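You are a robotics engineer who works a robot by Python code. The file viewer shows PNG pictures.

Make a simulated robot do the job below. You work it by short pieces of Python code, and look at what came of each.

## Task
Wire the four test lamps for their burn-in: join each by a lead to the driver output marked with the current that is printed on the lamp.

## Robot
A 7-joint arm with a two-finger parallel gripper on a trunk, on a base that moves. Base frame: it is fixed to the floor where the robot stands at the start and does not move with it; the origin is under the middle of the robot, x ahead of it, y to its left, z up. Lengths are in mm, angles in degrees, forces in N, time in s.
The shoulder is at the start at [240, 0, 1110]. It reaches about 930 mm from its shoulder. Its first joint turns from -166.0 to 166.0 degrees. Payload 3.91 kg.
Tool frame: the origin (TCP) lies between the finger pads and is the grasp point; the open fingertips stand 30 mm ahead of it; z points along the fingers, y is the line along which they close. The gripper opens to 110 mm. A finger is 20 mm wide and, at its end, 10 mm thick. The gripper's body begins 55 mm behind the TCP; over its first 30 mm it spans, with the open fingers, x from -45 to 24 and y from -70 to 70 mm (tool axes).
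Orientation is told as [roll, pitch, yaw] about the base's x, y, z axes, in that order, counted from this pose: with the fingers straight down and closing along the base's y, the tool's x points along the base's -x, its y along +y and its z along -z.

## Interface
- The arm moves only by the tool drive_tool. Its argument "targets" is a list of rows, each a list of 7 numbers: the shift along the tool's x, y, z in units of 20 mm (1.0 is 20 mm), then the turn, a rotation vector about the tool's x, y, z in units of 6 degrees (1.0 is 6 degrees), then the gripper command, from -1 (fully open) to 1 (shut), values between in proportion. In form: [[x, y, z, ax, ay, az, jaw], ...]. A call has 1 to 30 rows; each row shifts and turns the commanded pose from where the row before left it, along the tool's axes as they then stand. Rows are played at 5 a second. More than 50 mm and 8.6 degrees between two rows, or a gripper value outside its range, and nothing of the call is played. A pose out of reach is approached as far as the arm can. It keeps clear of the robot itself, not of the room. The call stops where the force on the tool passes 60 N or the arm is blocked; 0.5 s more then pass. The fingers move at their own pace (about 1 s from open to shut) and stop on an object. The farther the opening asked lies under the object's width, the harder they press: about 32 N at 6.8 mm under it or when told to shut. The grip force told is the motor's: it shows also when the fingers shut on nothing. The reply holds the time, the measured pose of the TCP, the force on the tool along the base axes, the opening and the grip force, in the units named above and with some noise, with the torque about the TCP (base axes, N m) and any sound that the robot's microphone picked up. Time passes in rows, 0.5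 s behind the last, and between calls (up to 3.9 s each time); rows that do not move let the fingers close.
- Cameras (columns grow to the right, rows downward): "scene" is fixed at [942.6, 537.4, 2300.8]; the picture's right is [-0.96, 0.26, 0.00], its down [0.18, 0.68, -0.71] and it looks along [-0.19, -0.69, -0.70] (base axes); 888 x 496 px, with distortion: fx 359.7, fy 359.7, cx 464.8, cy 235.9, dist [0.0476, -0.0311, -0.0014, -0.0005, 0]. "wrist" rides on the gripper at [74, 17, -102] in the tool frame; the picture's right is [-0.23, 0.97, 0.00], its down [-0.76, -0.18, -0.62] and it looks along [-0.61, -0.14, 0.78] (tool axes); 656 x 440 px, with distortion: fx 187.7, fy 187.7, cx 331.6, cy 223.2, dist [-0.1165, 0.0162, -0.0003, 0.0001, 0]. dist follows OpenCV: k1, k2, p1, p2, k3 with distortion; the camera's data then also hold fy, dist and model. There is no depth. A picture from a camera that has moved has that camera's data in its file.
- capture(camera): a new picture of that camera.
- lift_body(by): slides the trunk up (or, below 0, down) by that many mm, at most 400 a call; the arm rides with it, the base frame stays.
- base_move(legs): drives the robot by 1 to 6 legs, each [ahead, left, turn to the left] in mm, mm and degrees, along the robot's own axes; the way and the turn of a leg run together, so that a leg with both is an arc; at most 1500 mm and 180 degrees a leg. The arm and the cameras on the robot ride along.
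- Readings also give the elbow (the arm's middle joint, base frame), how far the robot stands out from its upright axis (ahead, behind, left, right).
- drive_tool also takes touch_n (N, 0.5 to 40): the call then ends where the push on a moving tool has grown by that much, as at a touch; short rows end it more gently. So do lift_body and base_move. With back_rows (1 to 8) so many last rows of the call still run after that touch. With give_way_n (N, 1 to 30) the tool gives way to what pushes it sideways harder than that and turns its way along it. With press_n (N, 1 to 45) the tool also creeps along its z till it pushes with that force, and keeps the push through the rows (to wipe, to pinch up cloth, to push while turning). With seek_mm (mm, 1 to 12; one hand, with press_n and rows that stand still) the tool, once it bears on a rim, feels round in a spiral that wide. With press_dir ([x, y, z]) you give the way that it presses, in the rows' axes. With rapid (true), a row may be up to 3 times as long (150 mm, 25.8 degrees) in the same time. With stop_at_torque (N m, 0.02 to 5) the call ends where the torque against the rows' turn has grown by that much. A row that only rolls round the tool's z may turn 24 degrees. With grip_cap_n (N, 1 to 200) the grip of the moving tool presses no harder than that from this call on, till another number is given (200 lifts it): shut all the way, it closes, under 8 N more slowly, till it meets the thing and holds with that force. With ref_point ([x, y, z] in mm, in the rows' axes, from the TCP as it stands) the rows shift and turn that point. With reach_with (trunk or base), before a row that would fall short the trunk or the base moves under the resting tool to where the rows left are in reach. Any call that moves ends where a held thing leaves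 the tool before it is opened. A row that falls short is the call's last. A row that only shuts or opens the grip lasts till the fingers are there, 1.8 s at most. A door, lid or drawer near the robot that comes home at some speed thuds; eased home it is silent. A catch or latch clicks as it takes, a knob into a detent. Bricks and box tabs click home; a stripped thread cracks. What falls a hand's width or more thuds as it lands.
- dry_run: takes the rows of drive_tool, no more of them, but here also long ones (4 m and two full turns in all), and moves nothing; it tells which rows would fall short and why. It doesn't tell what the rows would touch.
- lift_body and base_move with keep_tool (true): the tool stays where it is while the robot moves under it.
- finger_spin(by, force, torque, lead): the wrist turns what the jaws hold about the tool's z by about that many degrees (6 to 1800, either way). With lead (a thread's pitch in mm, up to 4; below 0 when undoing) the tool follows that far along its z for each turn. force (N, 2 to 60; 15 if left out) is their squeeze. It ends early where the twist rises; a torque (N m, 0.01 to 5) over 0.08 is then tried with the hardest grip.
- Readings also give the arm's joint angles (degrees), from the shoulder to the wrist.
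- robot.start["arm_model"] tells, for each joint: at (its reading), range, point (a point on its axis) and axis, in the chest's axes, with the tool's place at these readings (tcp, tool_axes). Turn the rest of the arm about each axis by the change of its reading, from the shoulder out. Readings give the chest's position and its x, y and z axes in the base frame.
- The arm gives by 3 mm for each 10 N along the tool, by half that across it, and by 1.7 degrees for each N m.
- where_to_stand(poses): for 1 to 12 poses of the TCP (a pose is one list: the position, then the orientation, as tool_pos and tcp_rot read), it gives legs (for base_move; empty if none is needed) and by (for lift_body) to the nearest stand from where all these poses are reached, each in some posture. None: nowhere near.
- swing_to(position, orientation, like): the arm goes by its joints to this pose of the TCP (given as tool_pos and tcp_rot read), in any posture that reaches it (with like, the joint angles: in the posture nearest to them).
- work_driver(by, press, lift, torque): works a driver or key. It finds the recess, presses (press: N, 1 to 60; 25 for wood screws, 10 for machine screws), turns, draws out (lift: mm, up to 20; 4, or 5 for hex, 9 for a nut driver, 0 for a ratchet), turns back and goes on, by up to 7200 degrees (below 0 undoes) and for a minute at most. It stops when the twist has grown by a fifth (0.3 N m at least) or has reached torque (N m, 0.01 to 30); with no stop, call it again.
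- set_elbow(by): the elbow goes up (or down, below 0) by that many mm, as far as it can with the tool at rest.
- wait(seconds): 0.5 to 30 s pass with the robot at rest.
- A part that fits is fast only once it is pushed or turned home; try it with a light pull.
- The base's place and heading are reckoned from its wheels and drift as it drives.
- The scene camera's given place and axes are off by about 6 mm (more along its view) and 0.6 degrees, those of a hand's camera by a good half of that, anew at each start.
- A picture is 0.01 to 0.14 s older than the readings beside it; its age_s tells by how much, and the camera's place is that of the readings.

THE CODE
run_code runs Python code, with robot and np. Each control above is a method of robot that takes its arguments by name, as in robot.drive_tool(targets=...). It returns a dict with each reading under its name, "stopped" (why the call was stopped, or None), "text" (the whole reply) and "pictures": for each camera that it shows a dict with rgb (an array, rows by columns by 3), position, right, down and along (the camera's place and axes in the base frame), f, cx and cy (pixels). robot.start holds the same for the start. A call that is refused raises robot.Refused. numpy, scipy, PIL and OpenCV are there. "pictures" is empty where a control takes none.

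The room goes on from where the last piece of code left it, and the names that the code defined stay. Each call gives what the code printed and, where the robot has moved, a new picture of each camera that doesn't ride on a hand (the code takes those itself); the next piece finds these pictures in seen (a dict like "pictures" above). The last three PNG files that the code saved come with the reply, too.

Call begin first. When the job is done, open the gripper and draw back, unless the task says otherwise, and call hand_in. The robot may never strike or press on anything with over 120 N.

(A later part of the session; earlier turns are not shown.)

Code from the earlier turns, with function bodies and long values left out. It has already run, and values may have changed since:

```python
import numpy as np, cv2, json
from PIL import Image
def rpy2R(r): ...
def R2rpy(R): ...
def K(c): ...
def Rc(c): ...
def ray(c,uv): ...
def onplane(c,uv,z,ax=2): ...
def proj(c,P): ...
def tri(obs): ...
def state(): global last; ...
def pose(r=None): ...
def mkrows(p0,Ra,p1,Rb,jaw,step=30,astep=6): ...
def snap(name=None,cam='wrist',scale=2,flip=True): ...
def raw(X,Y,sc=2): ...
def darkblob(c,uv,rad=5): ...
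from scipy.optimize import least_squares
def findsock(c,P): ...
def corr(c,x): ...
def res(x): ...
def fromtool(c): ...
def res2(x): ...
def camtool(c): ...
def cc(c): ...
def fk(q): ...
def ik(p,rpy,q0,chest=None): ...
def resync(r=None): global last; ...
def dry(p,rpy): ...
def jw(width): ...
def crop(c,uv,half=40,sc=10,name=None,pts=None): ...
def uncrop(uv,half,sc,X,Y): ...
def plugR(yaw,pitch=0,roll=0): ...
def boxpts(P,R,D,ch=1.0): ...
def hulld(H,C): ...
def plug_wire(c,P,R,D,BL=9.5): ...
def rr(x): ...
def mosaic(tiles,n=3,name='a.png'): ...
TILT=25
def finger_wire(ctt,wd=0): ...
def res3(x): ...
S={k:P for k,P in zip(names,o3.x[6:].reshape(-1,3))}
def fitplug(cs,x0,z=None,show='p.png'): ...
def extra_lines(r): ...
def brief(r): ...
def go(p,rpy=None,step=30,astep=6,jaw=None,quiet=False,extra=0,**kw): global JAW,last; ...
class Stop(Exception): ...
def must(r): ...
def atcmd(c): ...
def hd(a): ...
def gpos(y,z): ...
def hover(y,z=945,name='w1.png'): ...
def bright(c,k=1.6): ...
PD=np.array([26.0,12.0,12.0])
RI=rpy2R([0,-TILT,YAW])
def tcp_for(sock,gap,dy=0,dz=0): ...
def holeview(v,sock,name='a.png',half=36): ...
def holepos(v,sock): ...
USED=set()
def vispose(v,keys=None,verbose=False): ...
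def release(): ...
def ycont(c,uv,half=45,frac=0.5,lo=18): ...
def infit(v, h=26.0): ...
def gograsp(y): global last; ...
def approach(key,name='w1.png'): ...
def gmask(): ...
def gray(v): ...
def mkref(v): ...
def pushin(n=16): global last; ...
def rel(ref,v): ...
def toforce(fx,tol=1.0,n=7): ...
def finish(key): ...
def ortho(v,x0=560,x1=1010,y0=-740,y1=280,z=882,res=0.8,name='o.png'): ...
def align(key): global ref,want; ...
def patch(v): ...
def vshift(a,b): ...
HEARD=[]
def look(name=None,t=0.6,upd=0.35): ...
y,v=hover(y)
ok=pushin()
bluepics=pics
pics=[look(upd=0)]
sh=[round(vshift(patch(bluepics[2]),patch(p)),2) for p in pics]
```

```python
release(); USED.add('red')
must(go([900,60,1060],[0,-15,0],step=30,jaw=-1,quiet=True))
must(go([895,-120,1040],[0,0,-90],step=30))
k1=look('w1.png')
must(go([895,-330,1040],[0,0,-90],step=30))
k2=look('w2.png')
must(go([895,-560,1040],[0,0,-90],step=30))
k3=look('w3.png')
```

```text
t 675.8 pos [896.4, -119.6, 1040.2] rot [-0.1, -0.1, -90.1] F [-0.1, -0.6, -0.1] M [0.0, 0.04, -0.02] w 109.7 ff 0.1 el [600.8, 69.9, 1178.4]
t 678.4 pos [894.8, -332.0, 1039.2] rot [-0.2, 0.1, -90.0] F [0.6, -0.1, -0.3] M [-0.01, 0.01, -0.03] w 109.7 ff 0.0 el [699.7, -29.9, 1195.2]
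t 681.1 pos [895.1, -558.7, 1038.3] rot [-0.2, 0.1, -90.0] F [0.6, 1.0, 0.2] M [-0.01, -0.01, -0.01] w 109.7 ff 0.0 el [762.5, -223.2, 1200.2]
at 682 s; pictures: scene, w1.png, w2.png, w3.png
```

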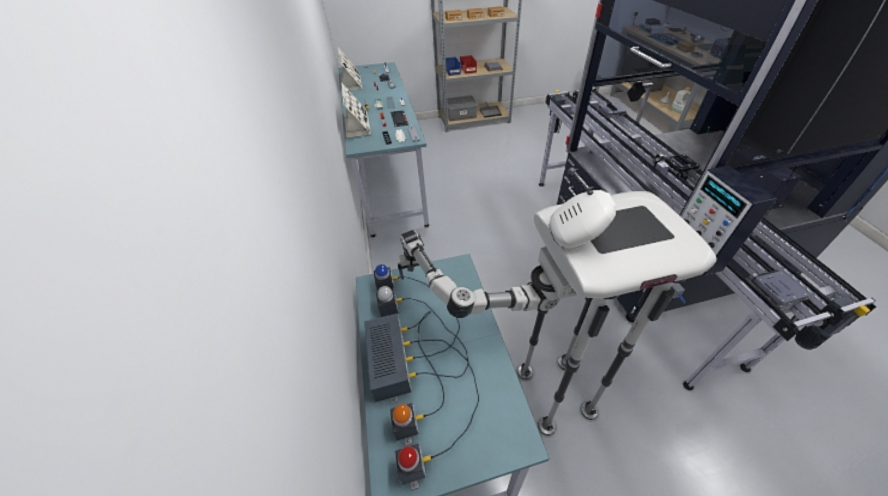

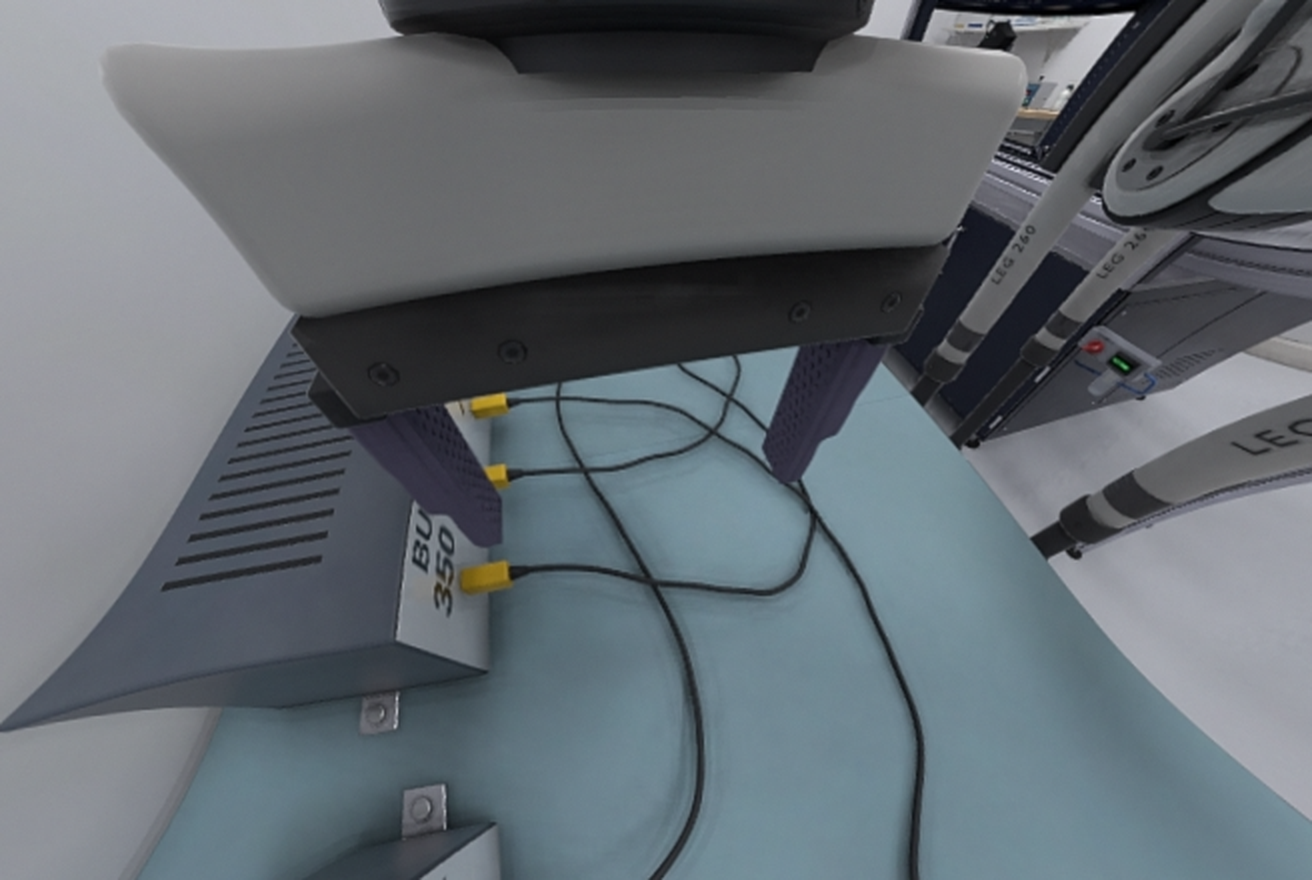

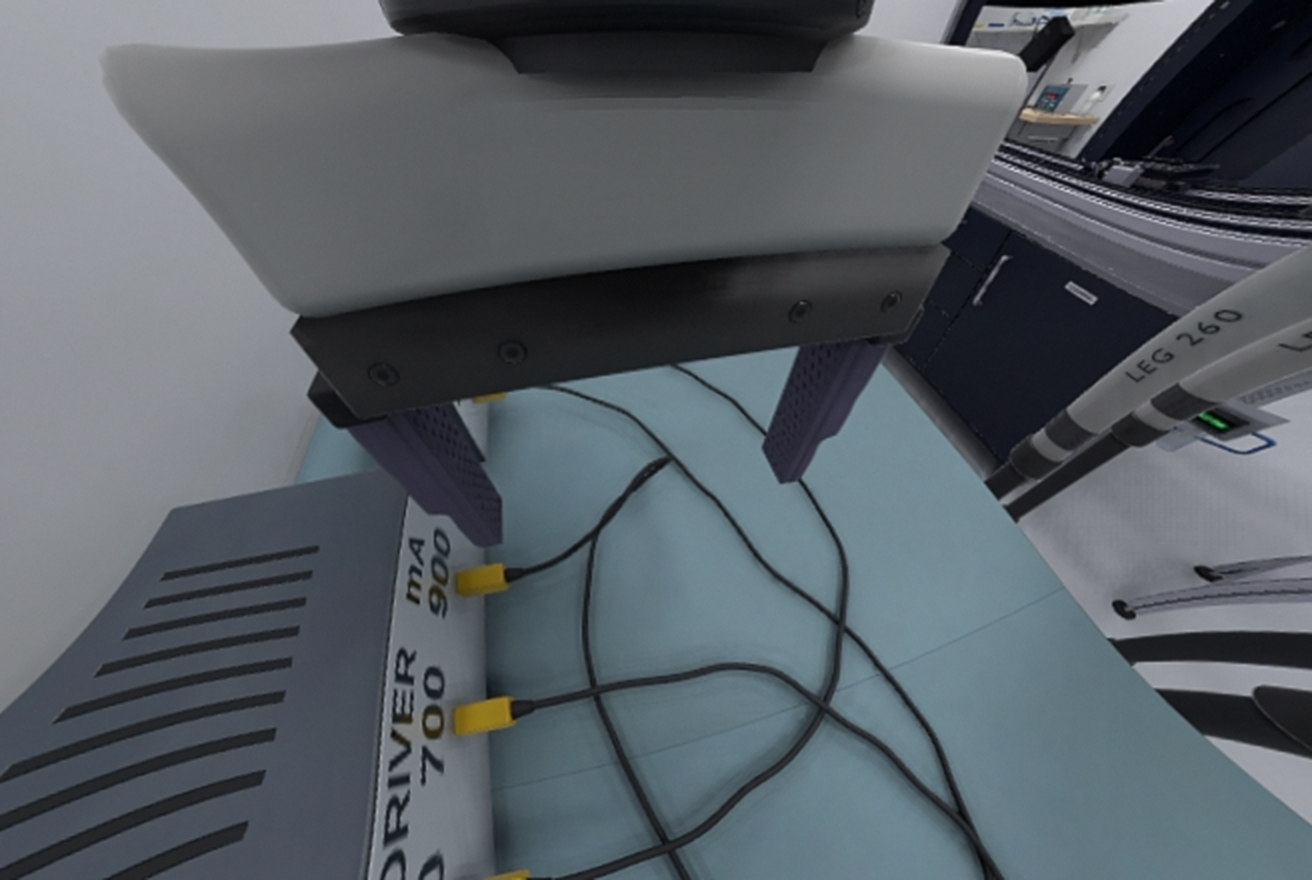

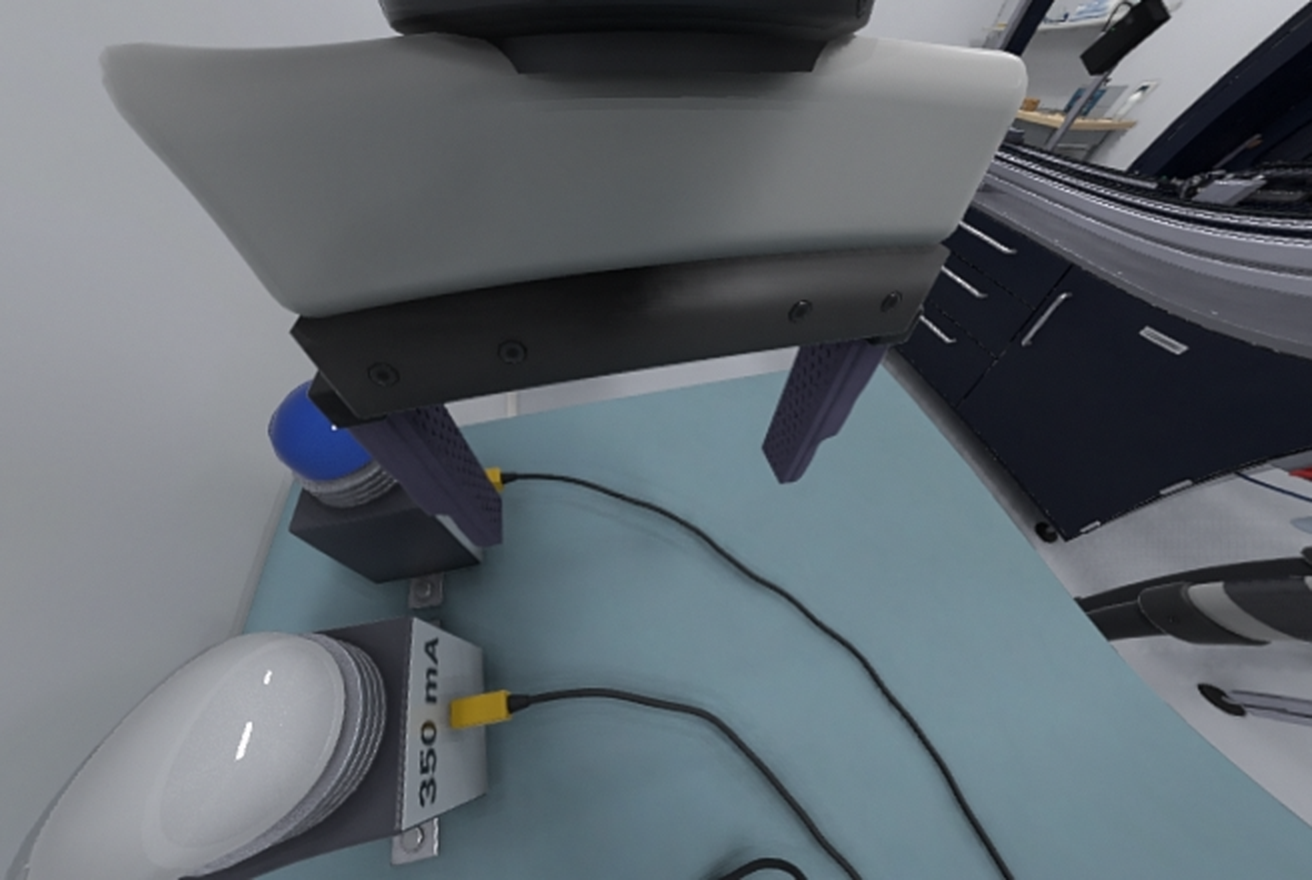

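```python
must(go([895,-230,1050],step=35,quiet=True))
must(go([965,-230,1050],[0,12,-90],step=25,touch_n=6))
k4=look('w1.png'); c=cc(k4)
tiles=[]
for k in ('d350','d500','d700','d900'):
    P0=np.array([987.5,S[k][1],925]); C=ycont(c,proj(c,P0),half=28)
    keep=hulld(C,C)>-0.6
    o=least_squares(lambda y: hulld(proj(c,boxpts(np.array([y[0],y[1],925]),plugR(0.3,0,y[2]),PD,0.7)),C[keep]),[987.5,S[k][1],0],loss='cauchy',f_scale=0.5)
    print(k,np.round(o.x,2).tolist()); tiles.append(crop(bright(k4),proj(c,P0),24,8))
mosaic(tiles,4)
```

```text
t 687.5 pos [965.2, -230.7, 1051.3] rot [-0.5, 12.0, -90.1] F [-0.7, 0.4, -0.3] M [0.0, 0.01, 0.0] w 109.7 ff 0.1 el [696.6, -35.0, 1211.6]
d350 [987.75, -131.02, -0.06]
d500 [988.57, -200.87, 2.31]
d700 [997.12, -270.58, 1.86]
d900 [989.74, -340.35, 7.15]
at 688 s; pictures: scene, w1.png, a.png
```

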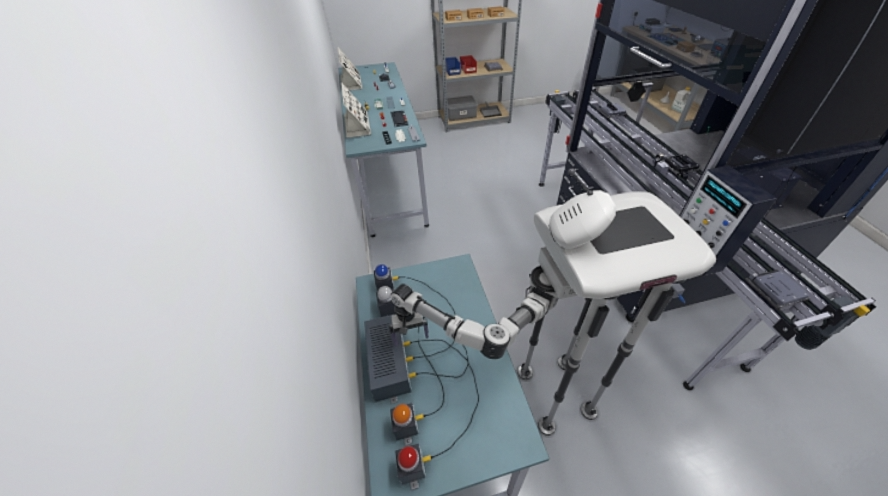

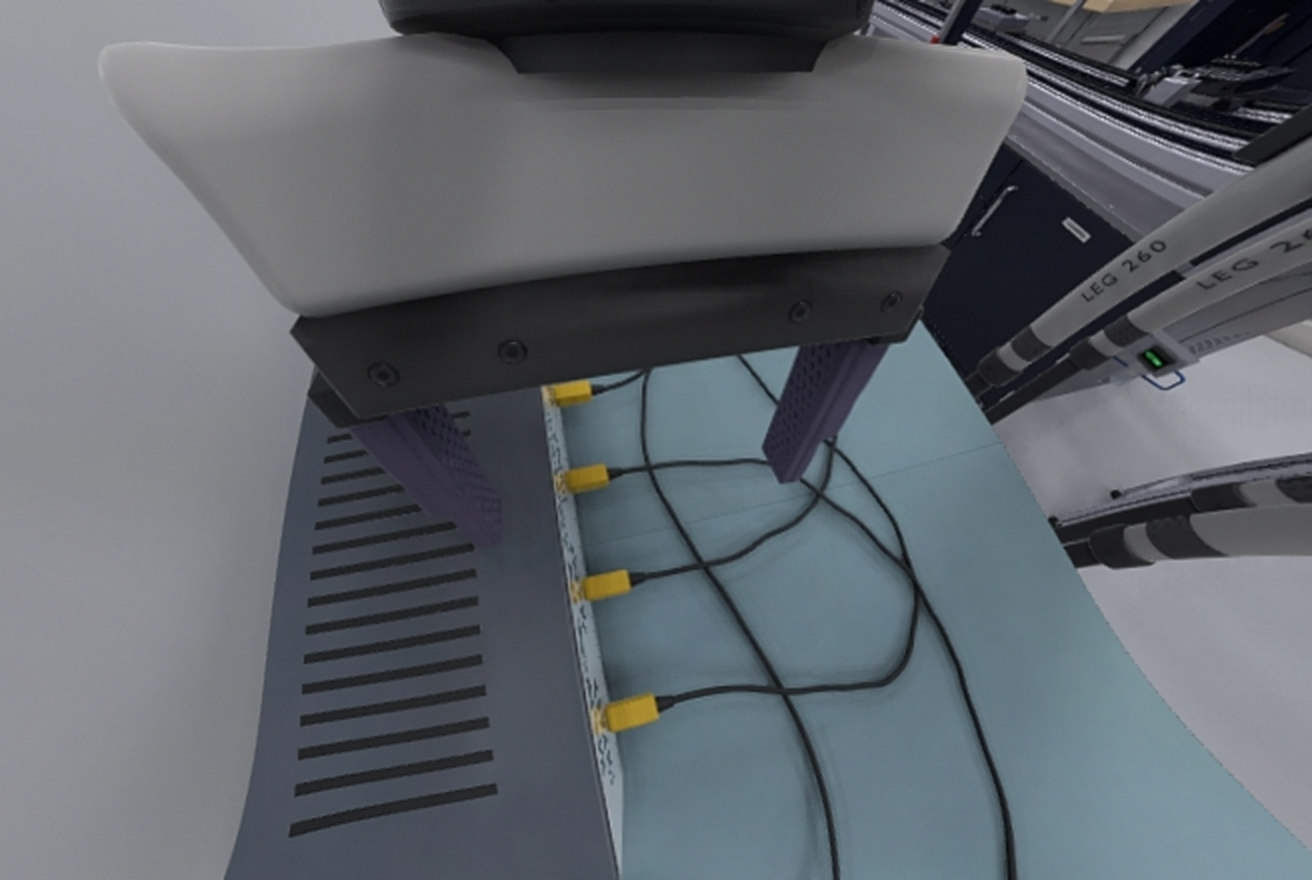

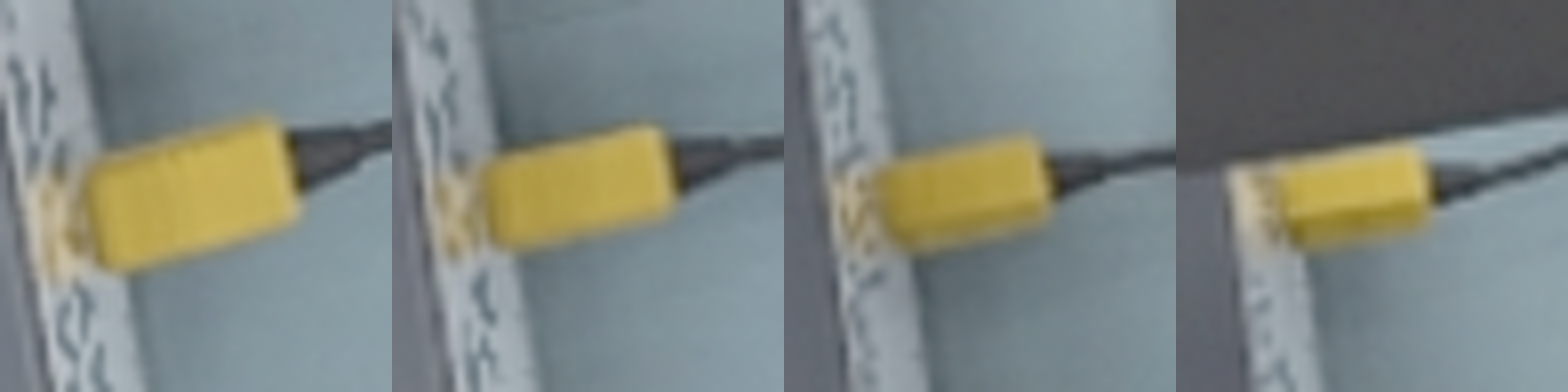

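```python
for k in ('d350','d500','d700','d900'):
    P0=np.array([987.5,S[k][1],925]); C=ycont(c,proj(c,P0),half=28); Q=onplane(c,C,931.)
    print(k,'rear x',round(np.percentile(Q[:,0],6),1))
must(go([880,-230,1100],[0,0,-45],step=30,quiet=True))
must(go([800,-235,1130],[0,0,0],step=30))
v=look('w2.png')
must(go([860,-235,1130],[0,12,0],step=30,quiet=True))
v=look(); ortho(v,x1=1040)
print(dry([620,-480,1180],[0,0,0]))
must(go([620,-480,1180],[0,0,0],step=35))
sc2=robot.capture(camera='scene')['pictures']['scene']
Image.fromarray(sc2['rgb'][240:496,330:570]).resize((960,1024),Image.LANCZOS).save('a.png'); print(HEARD)
```

```text
d350 rear x 974.5
d500 rear x 975.1
d700 rear x 975.7
d900 rear x 976.3
t 692.2 pos [799.9, -235.7, 1129.7] rot [0.1, 0.1, -0.1] F [0.0, -0.5, 0.1] M [0.01, 0.02, -0.02] w 109.7 ff 0.1 el [583.7, 45.4, 1271.4]
every row is in reach
t 696.8 pos [618.0, -479.5, 1180.1] rot [0.0, 0.0, 0.2] F [0.1, 0.4, -0.2] M [0.02, -0.01, -0.04] w 109.7 ff 0.0 el [710.8, -144.2, 1289.8]
[]
at 697 s; pictures: scene, w2.png, o.png, a.png
```

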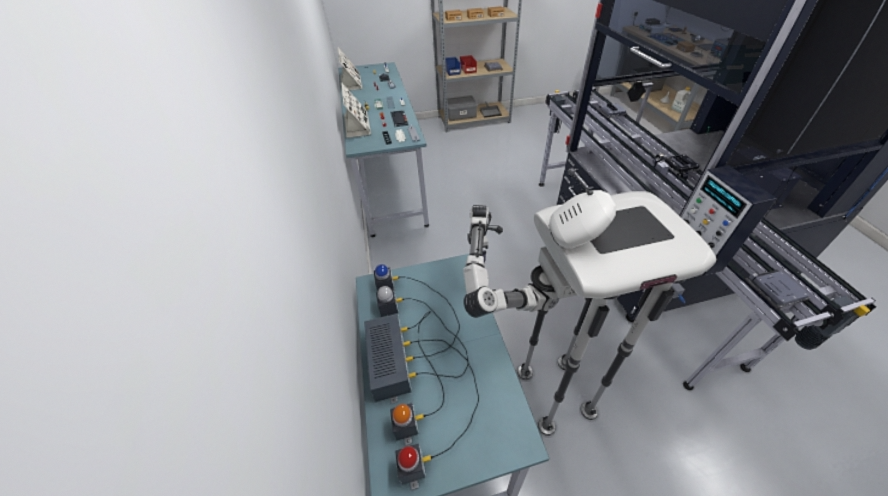

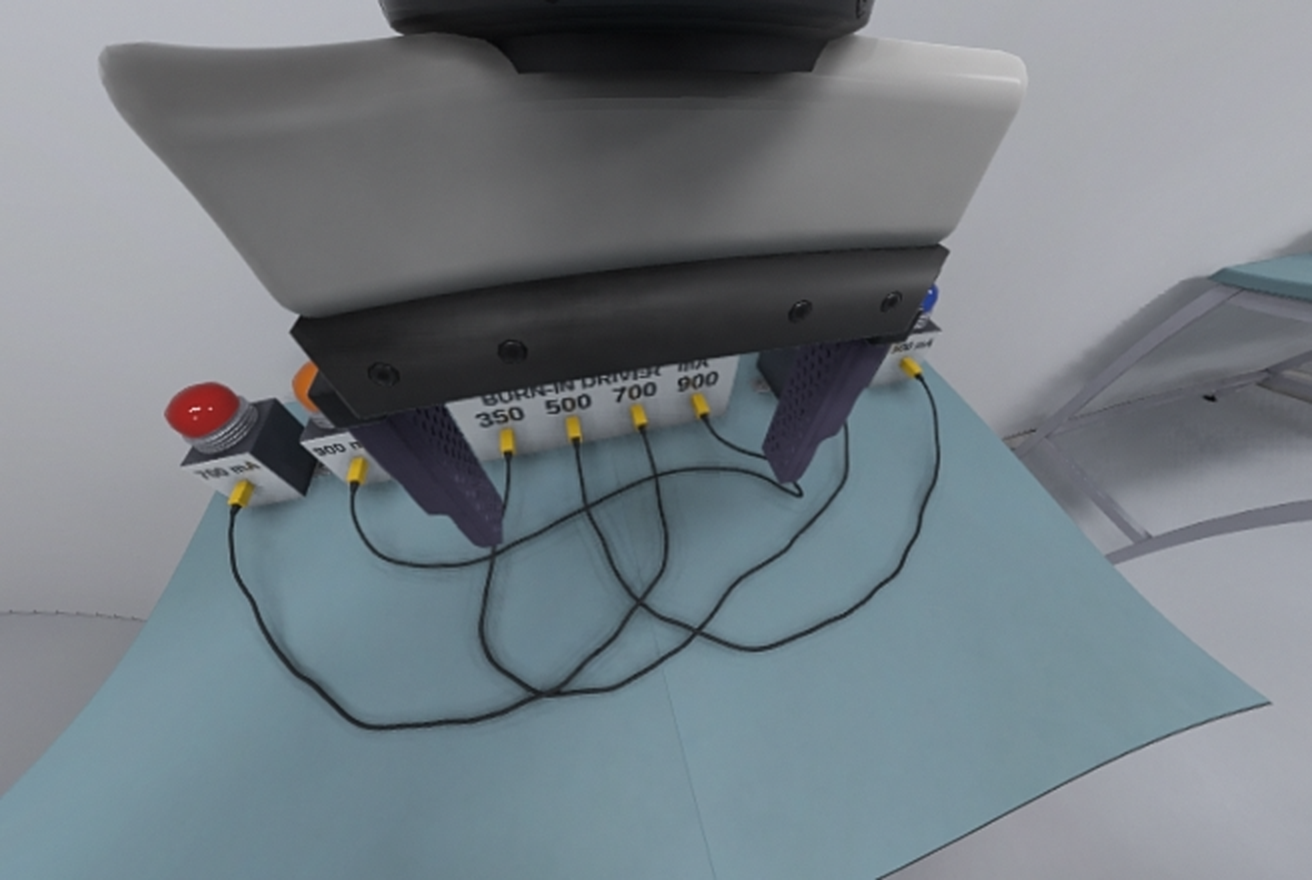

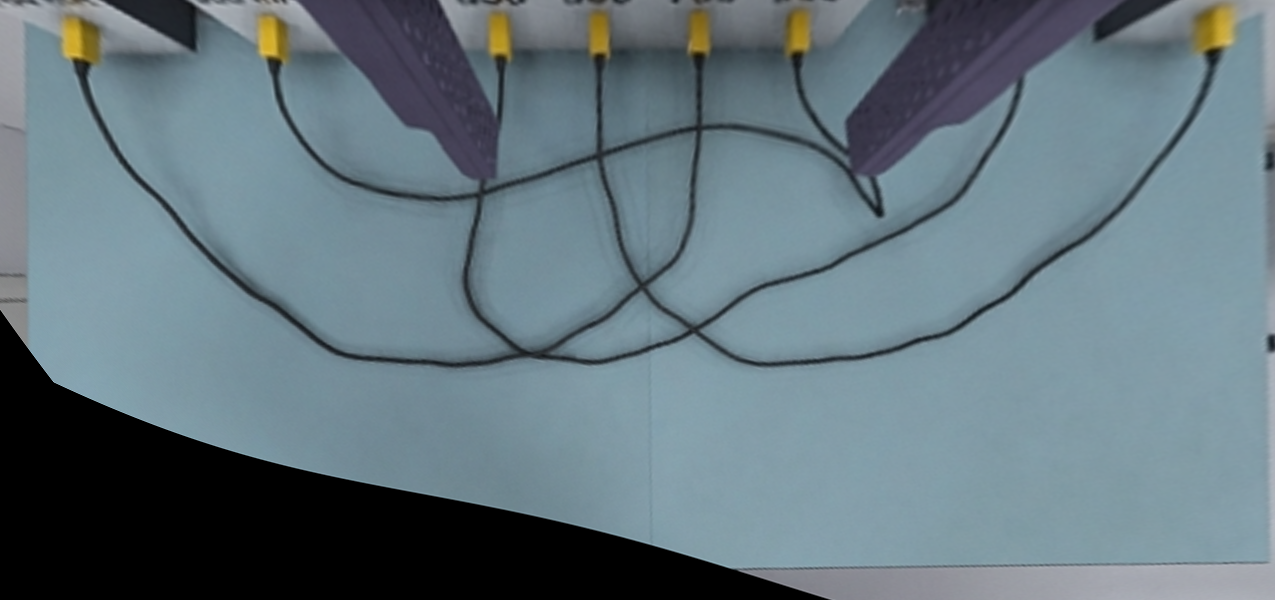

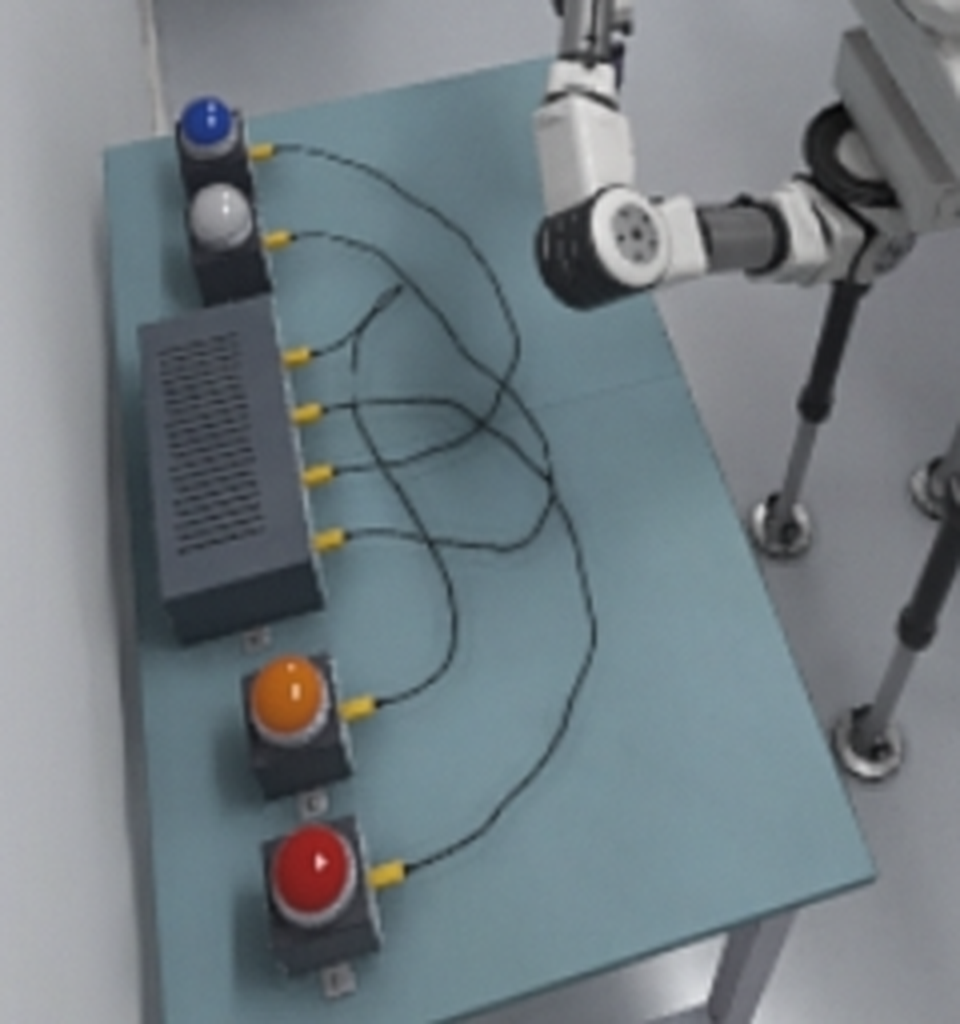

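Request:
hand_in()

```text
Handed in.
```

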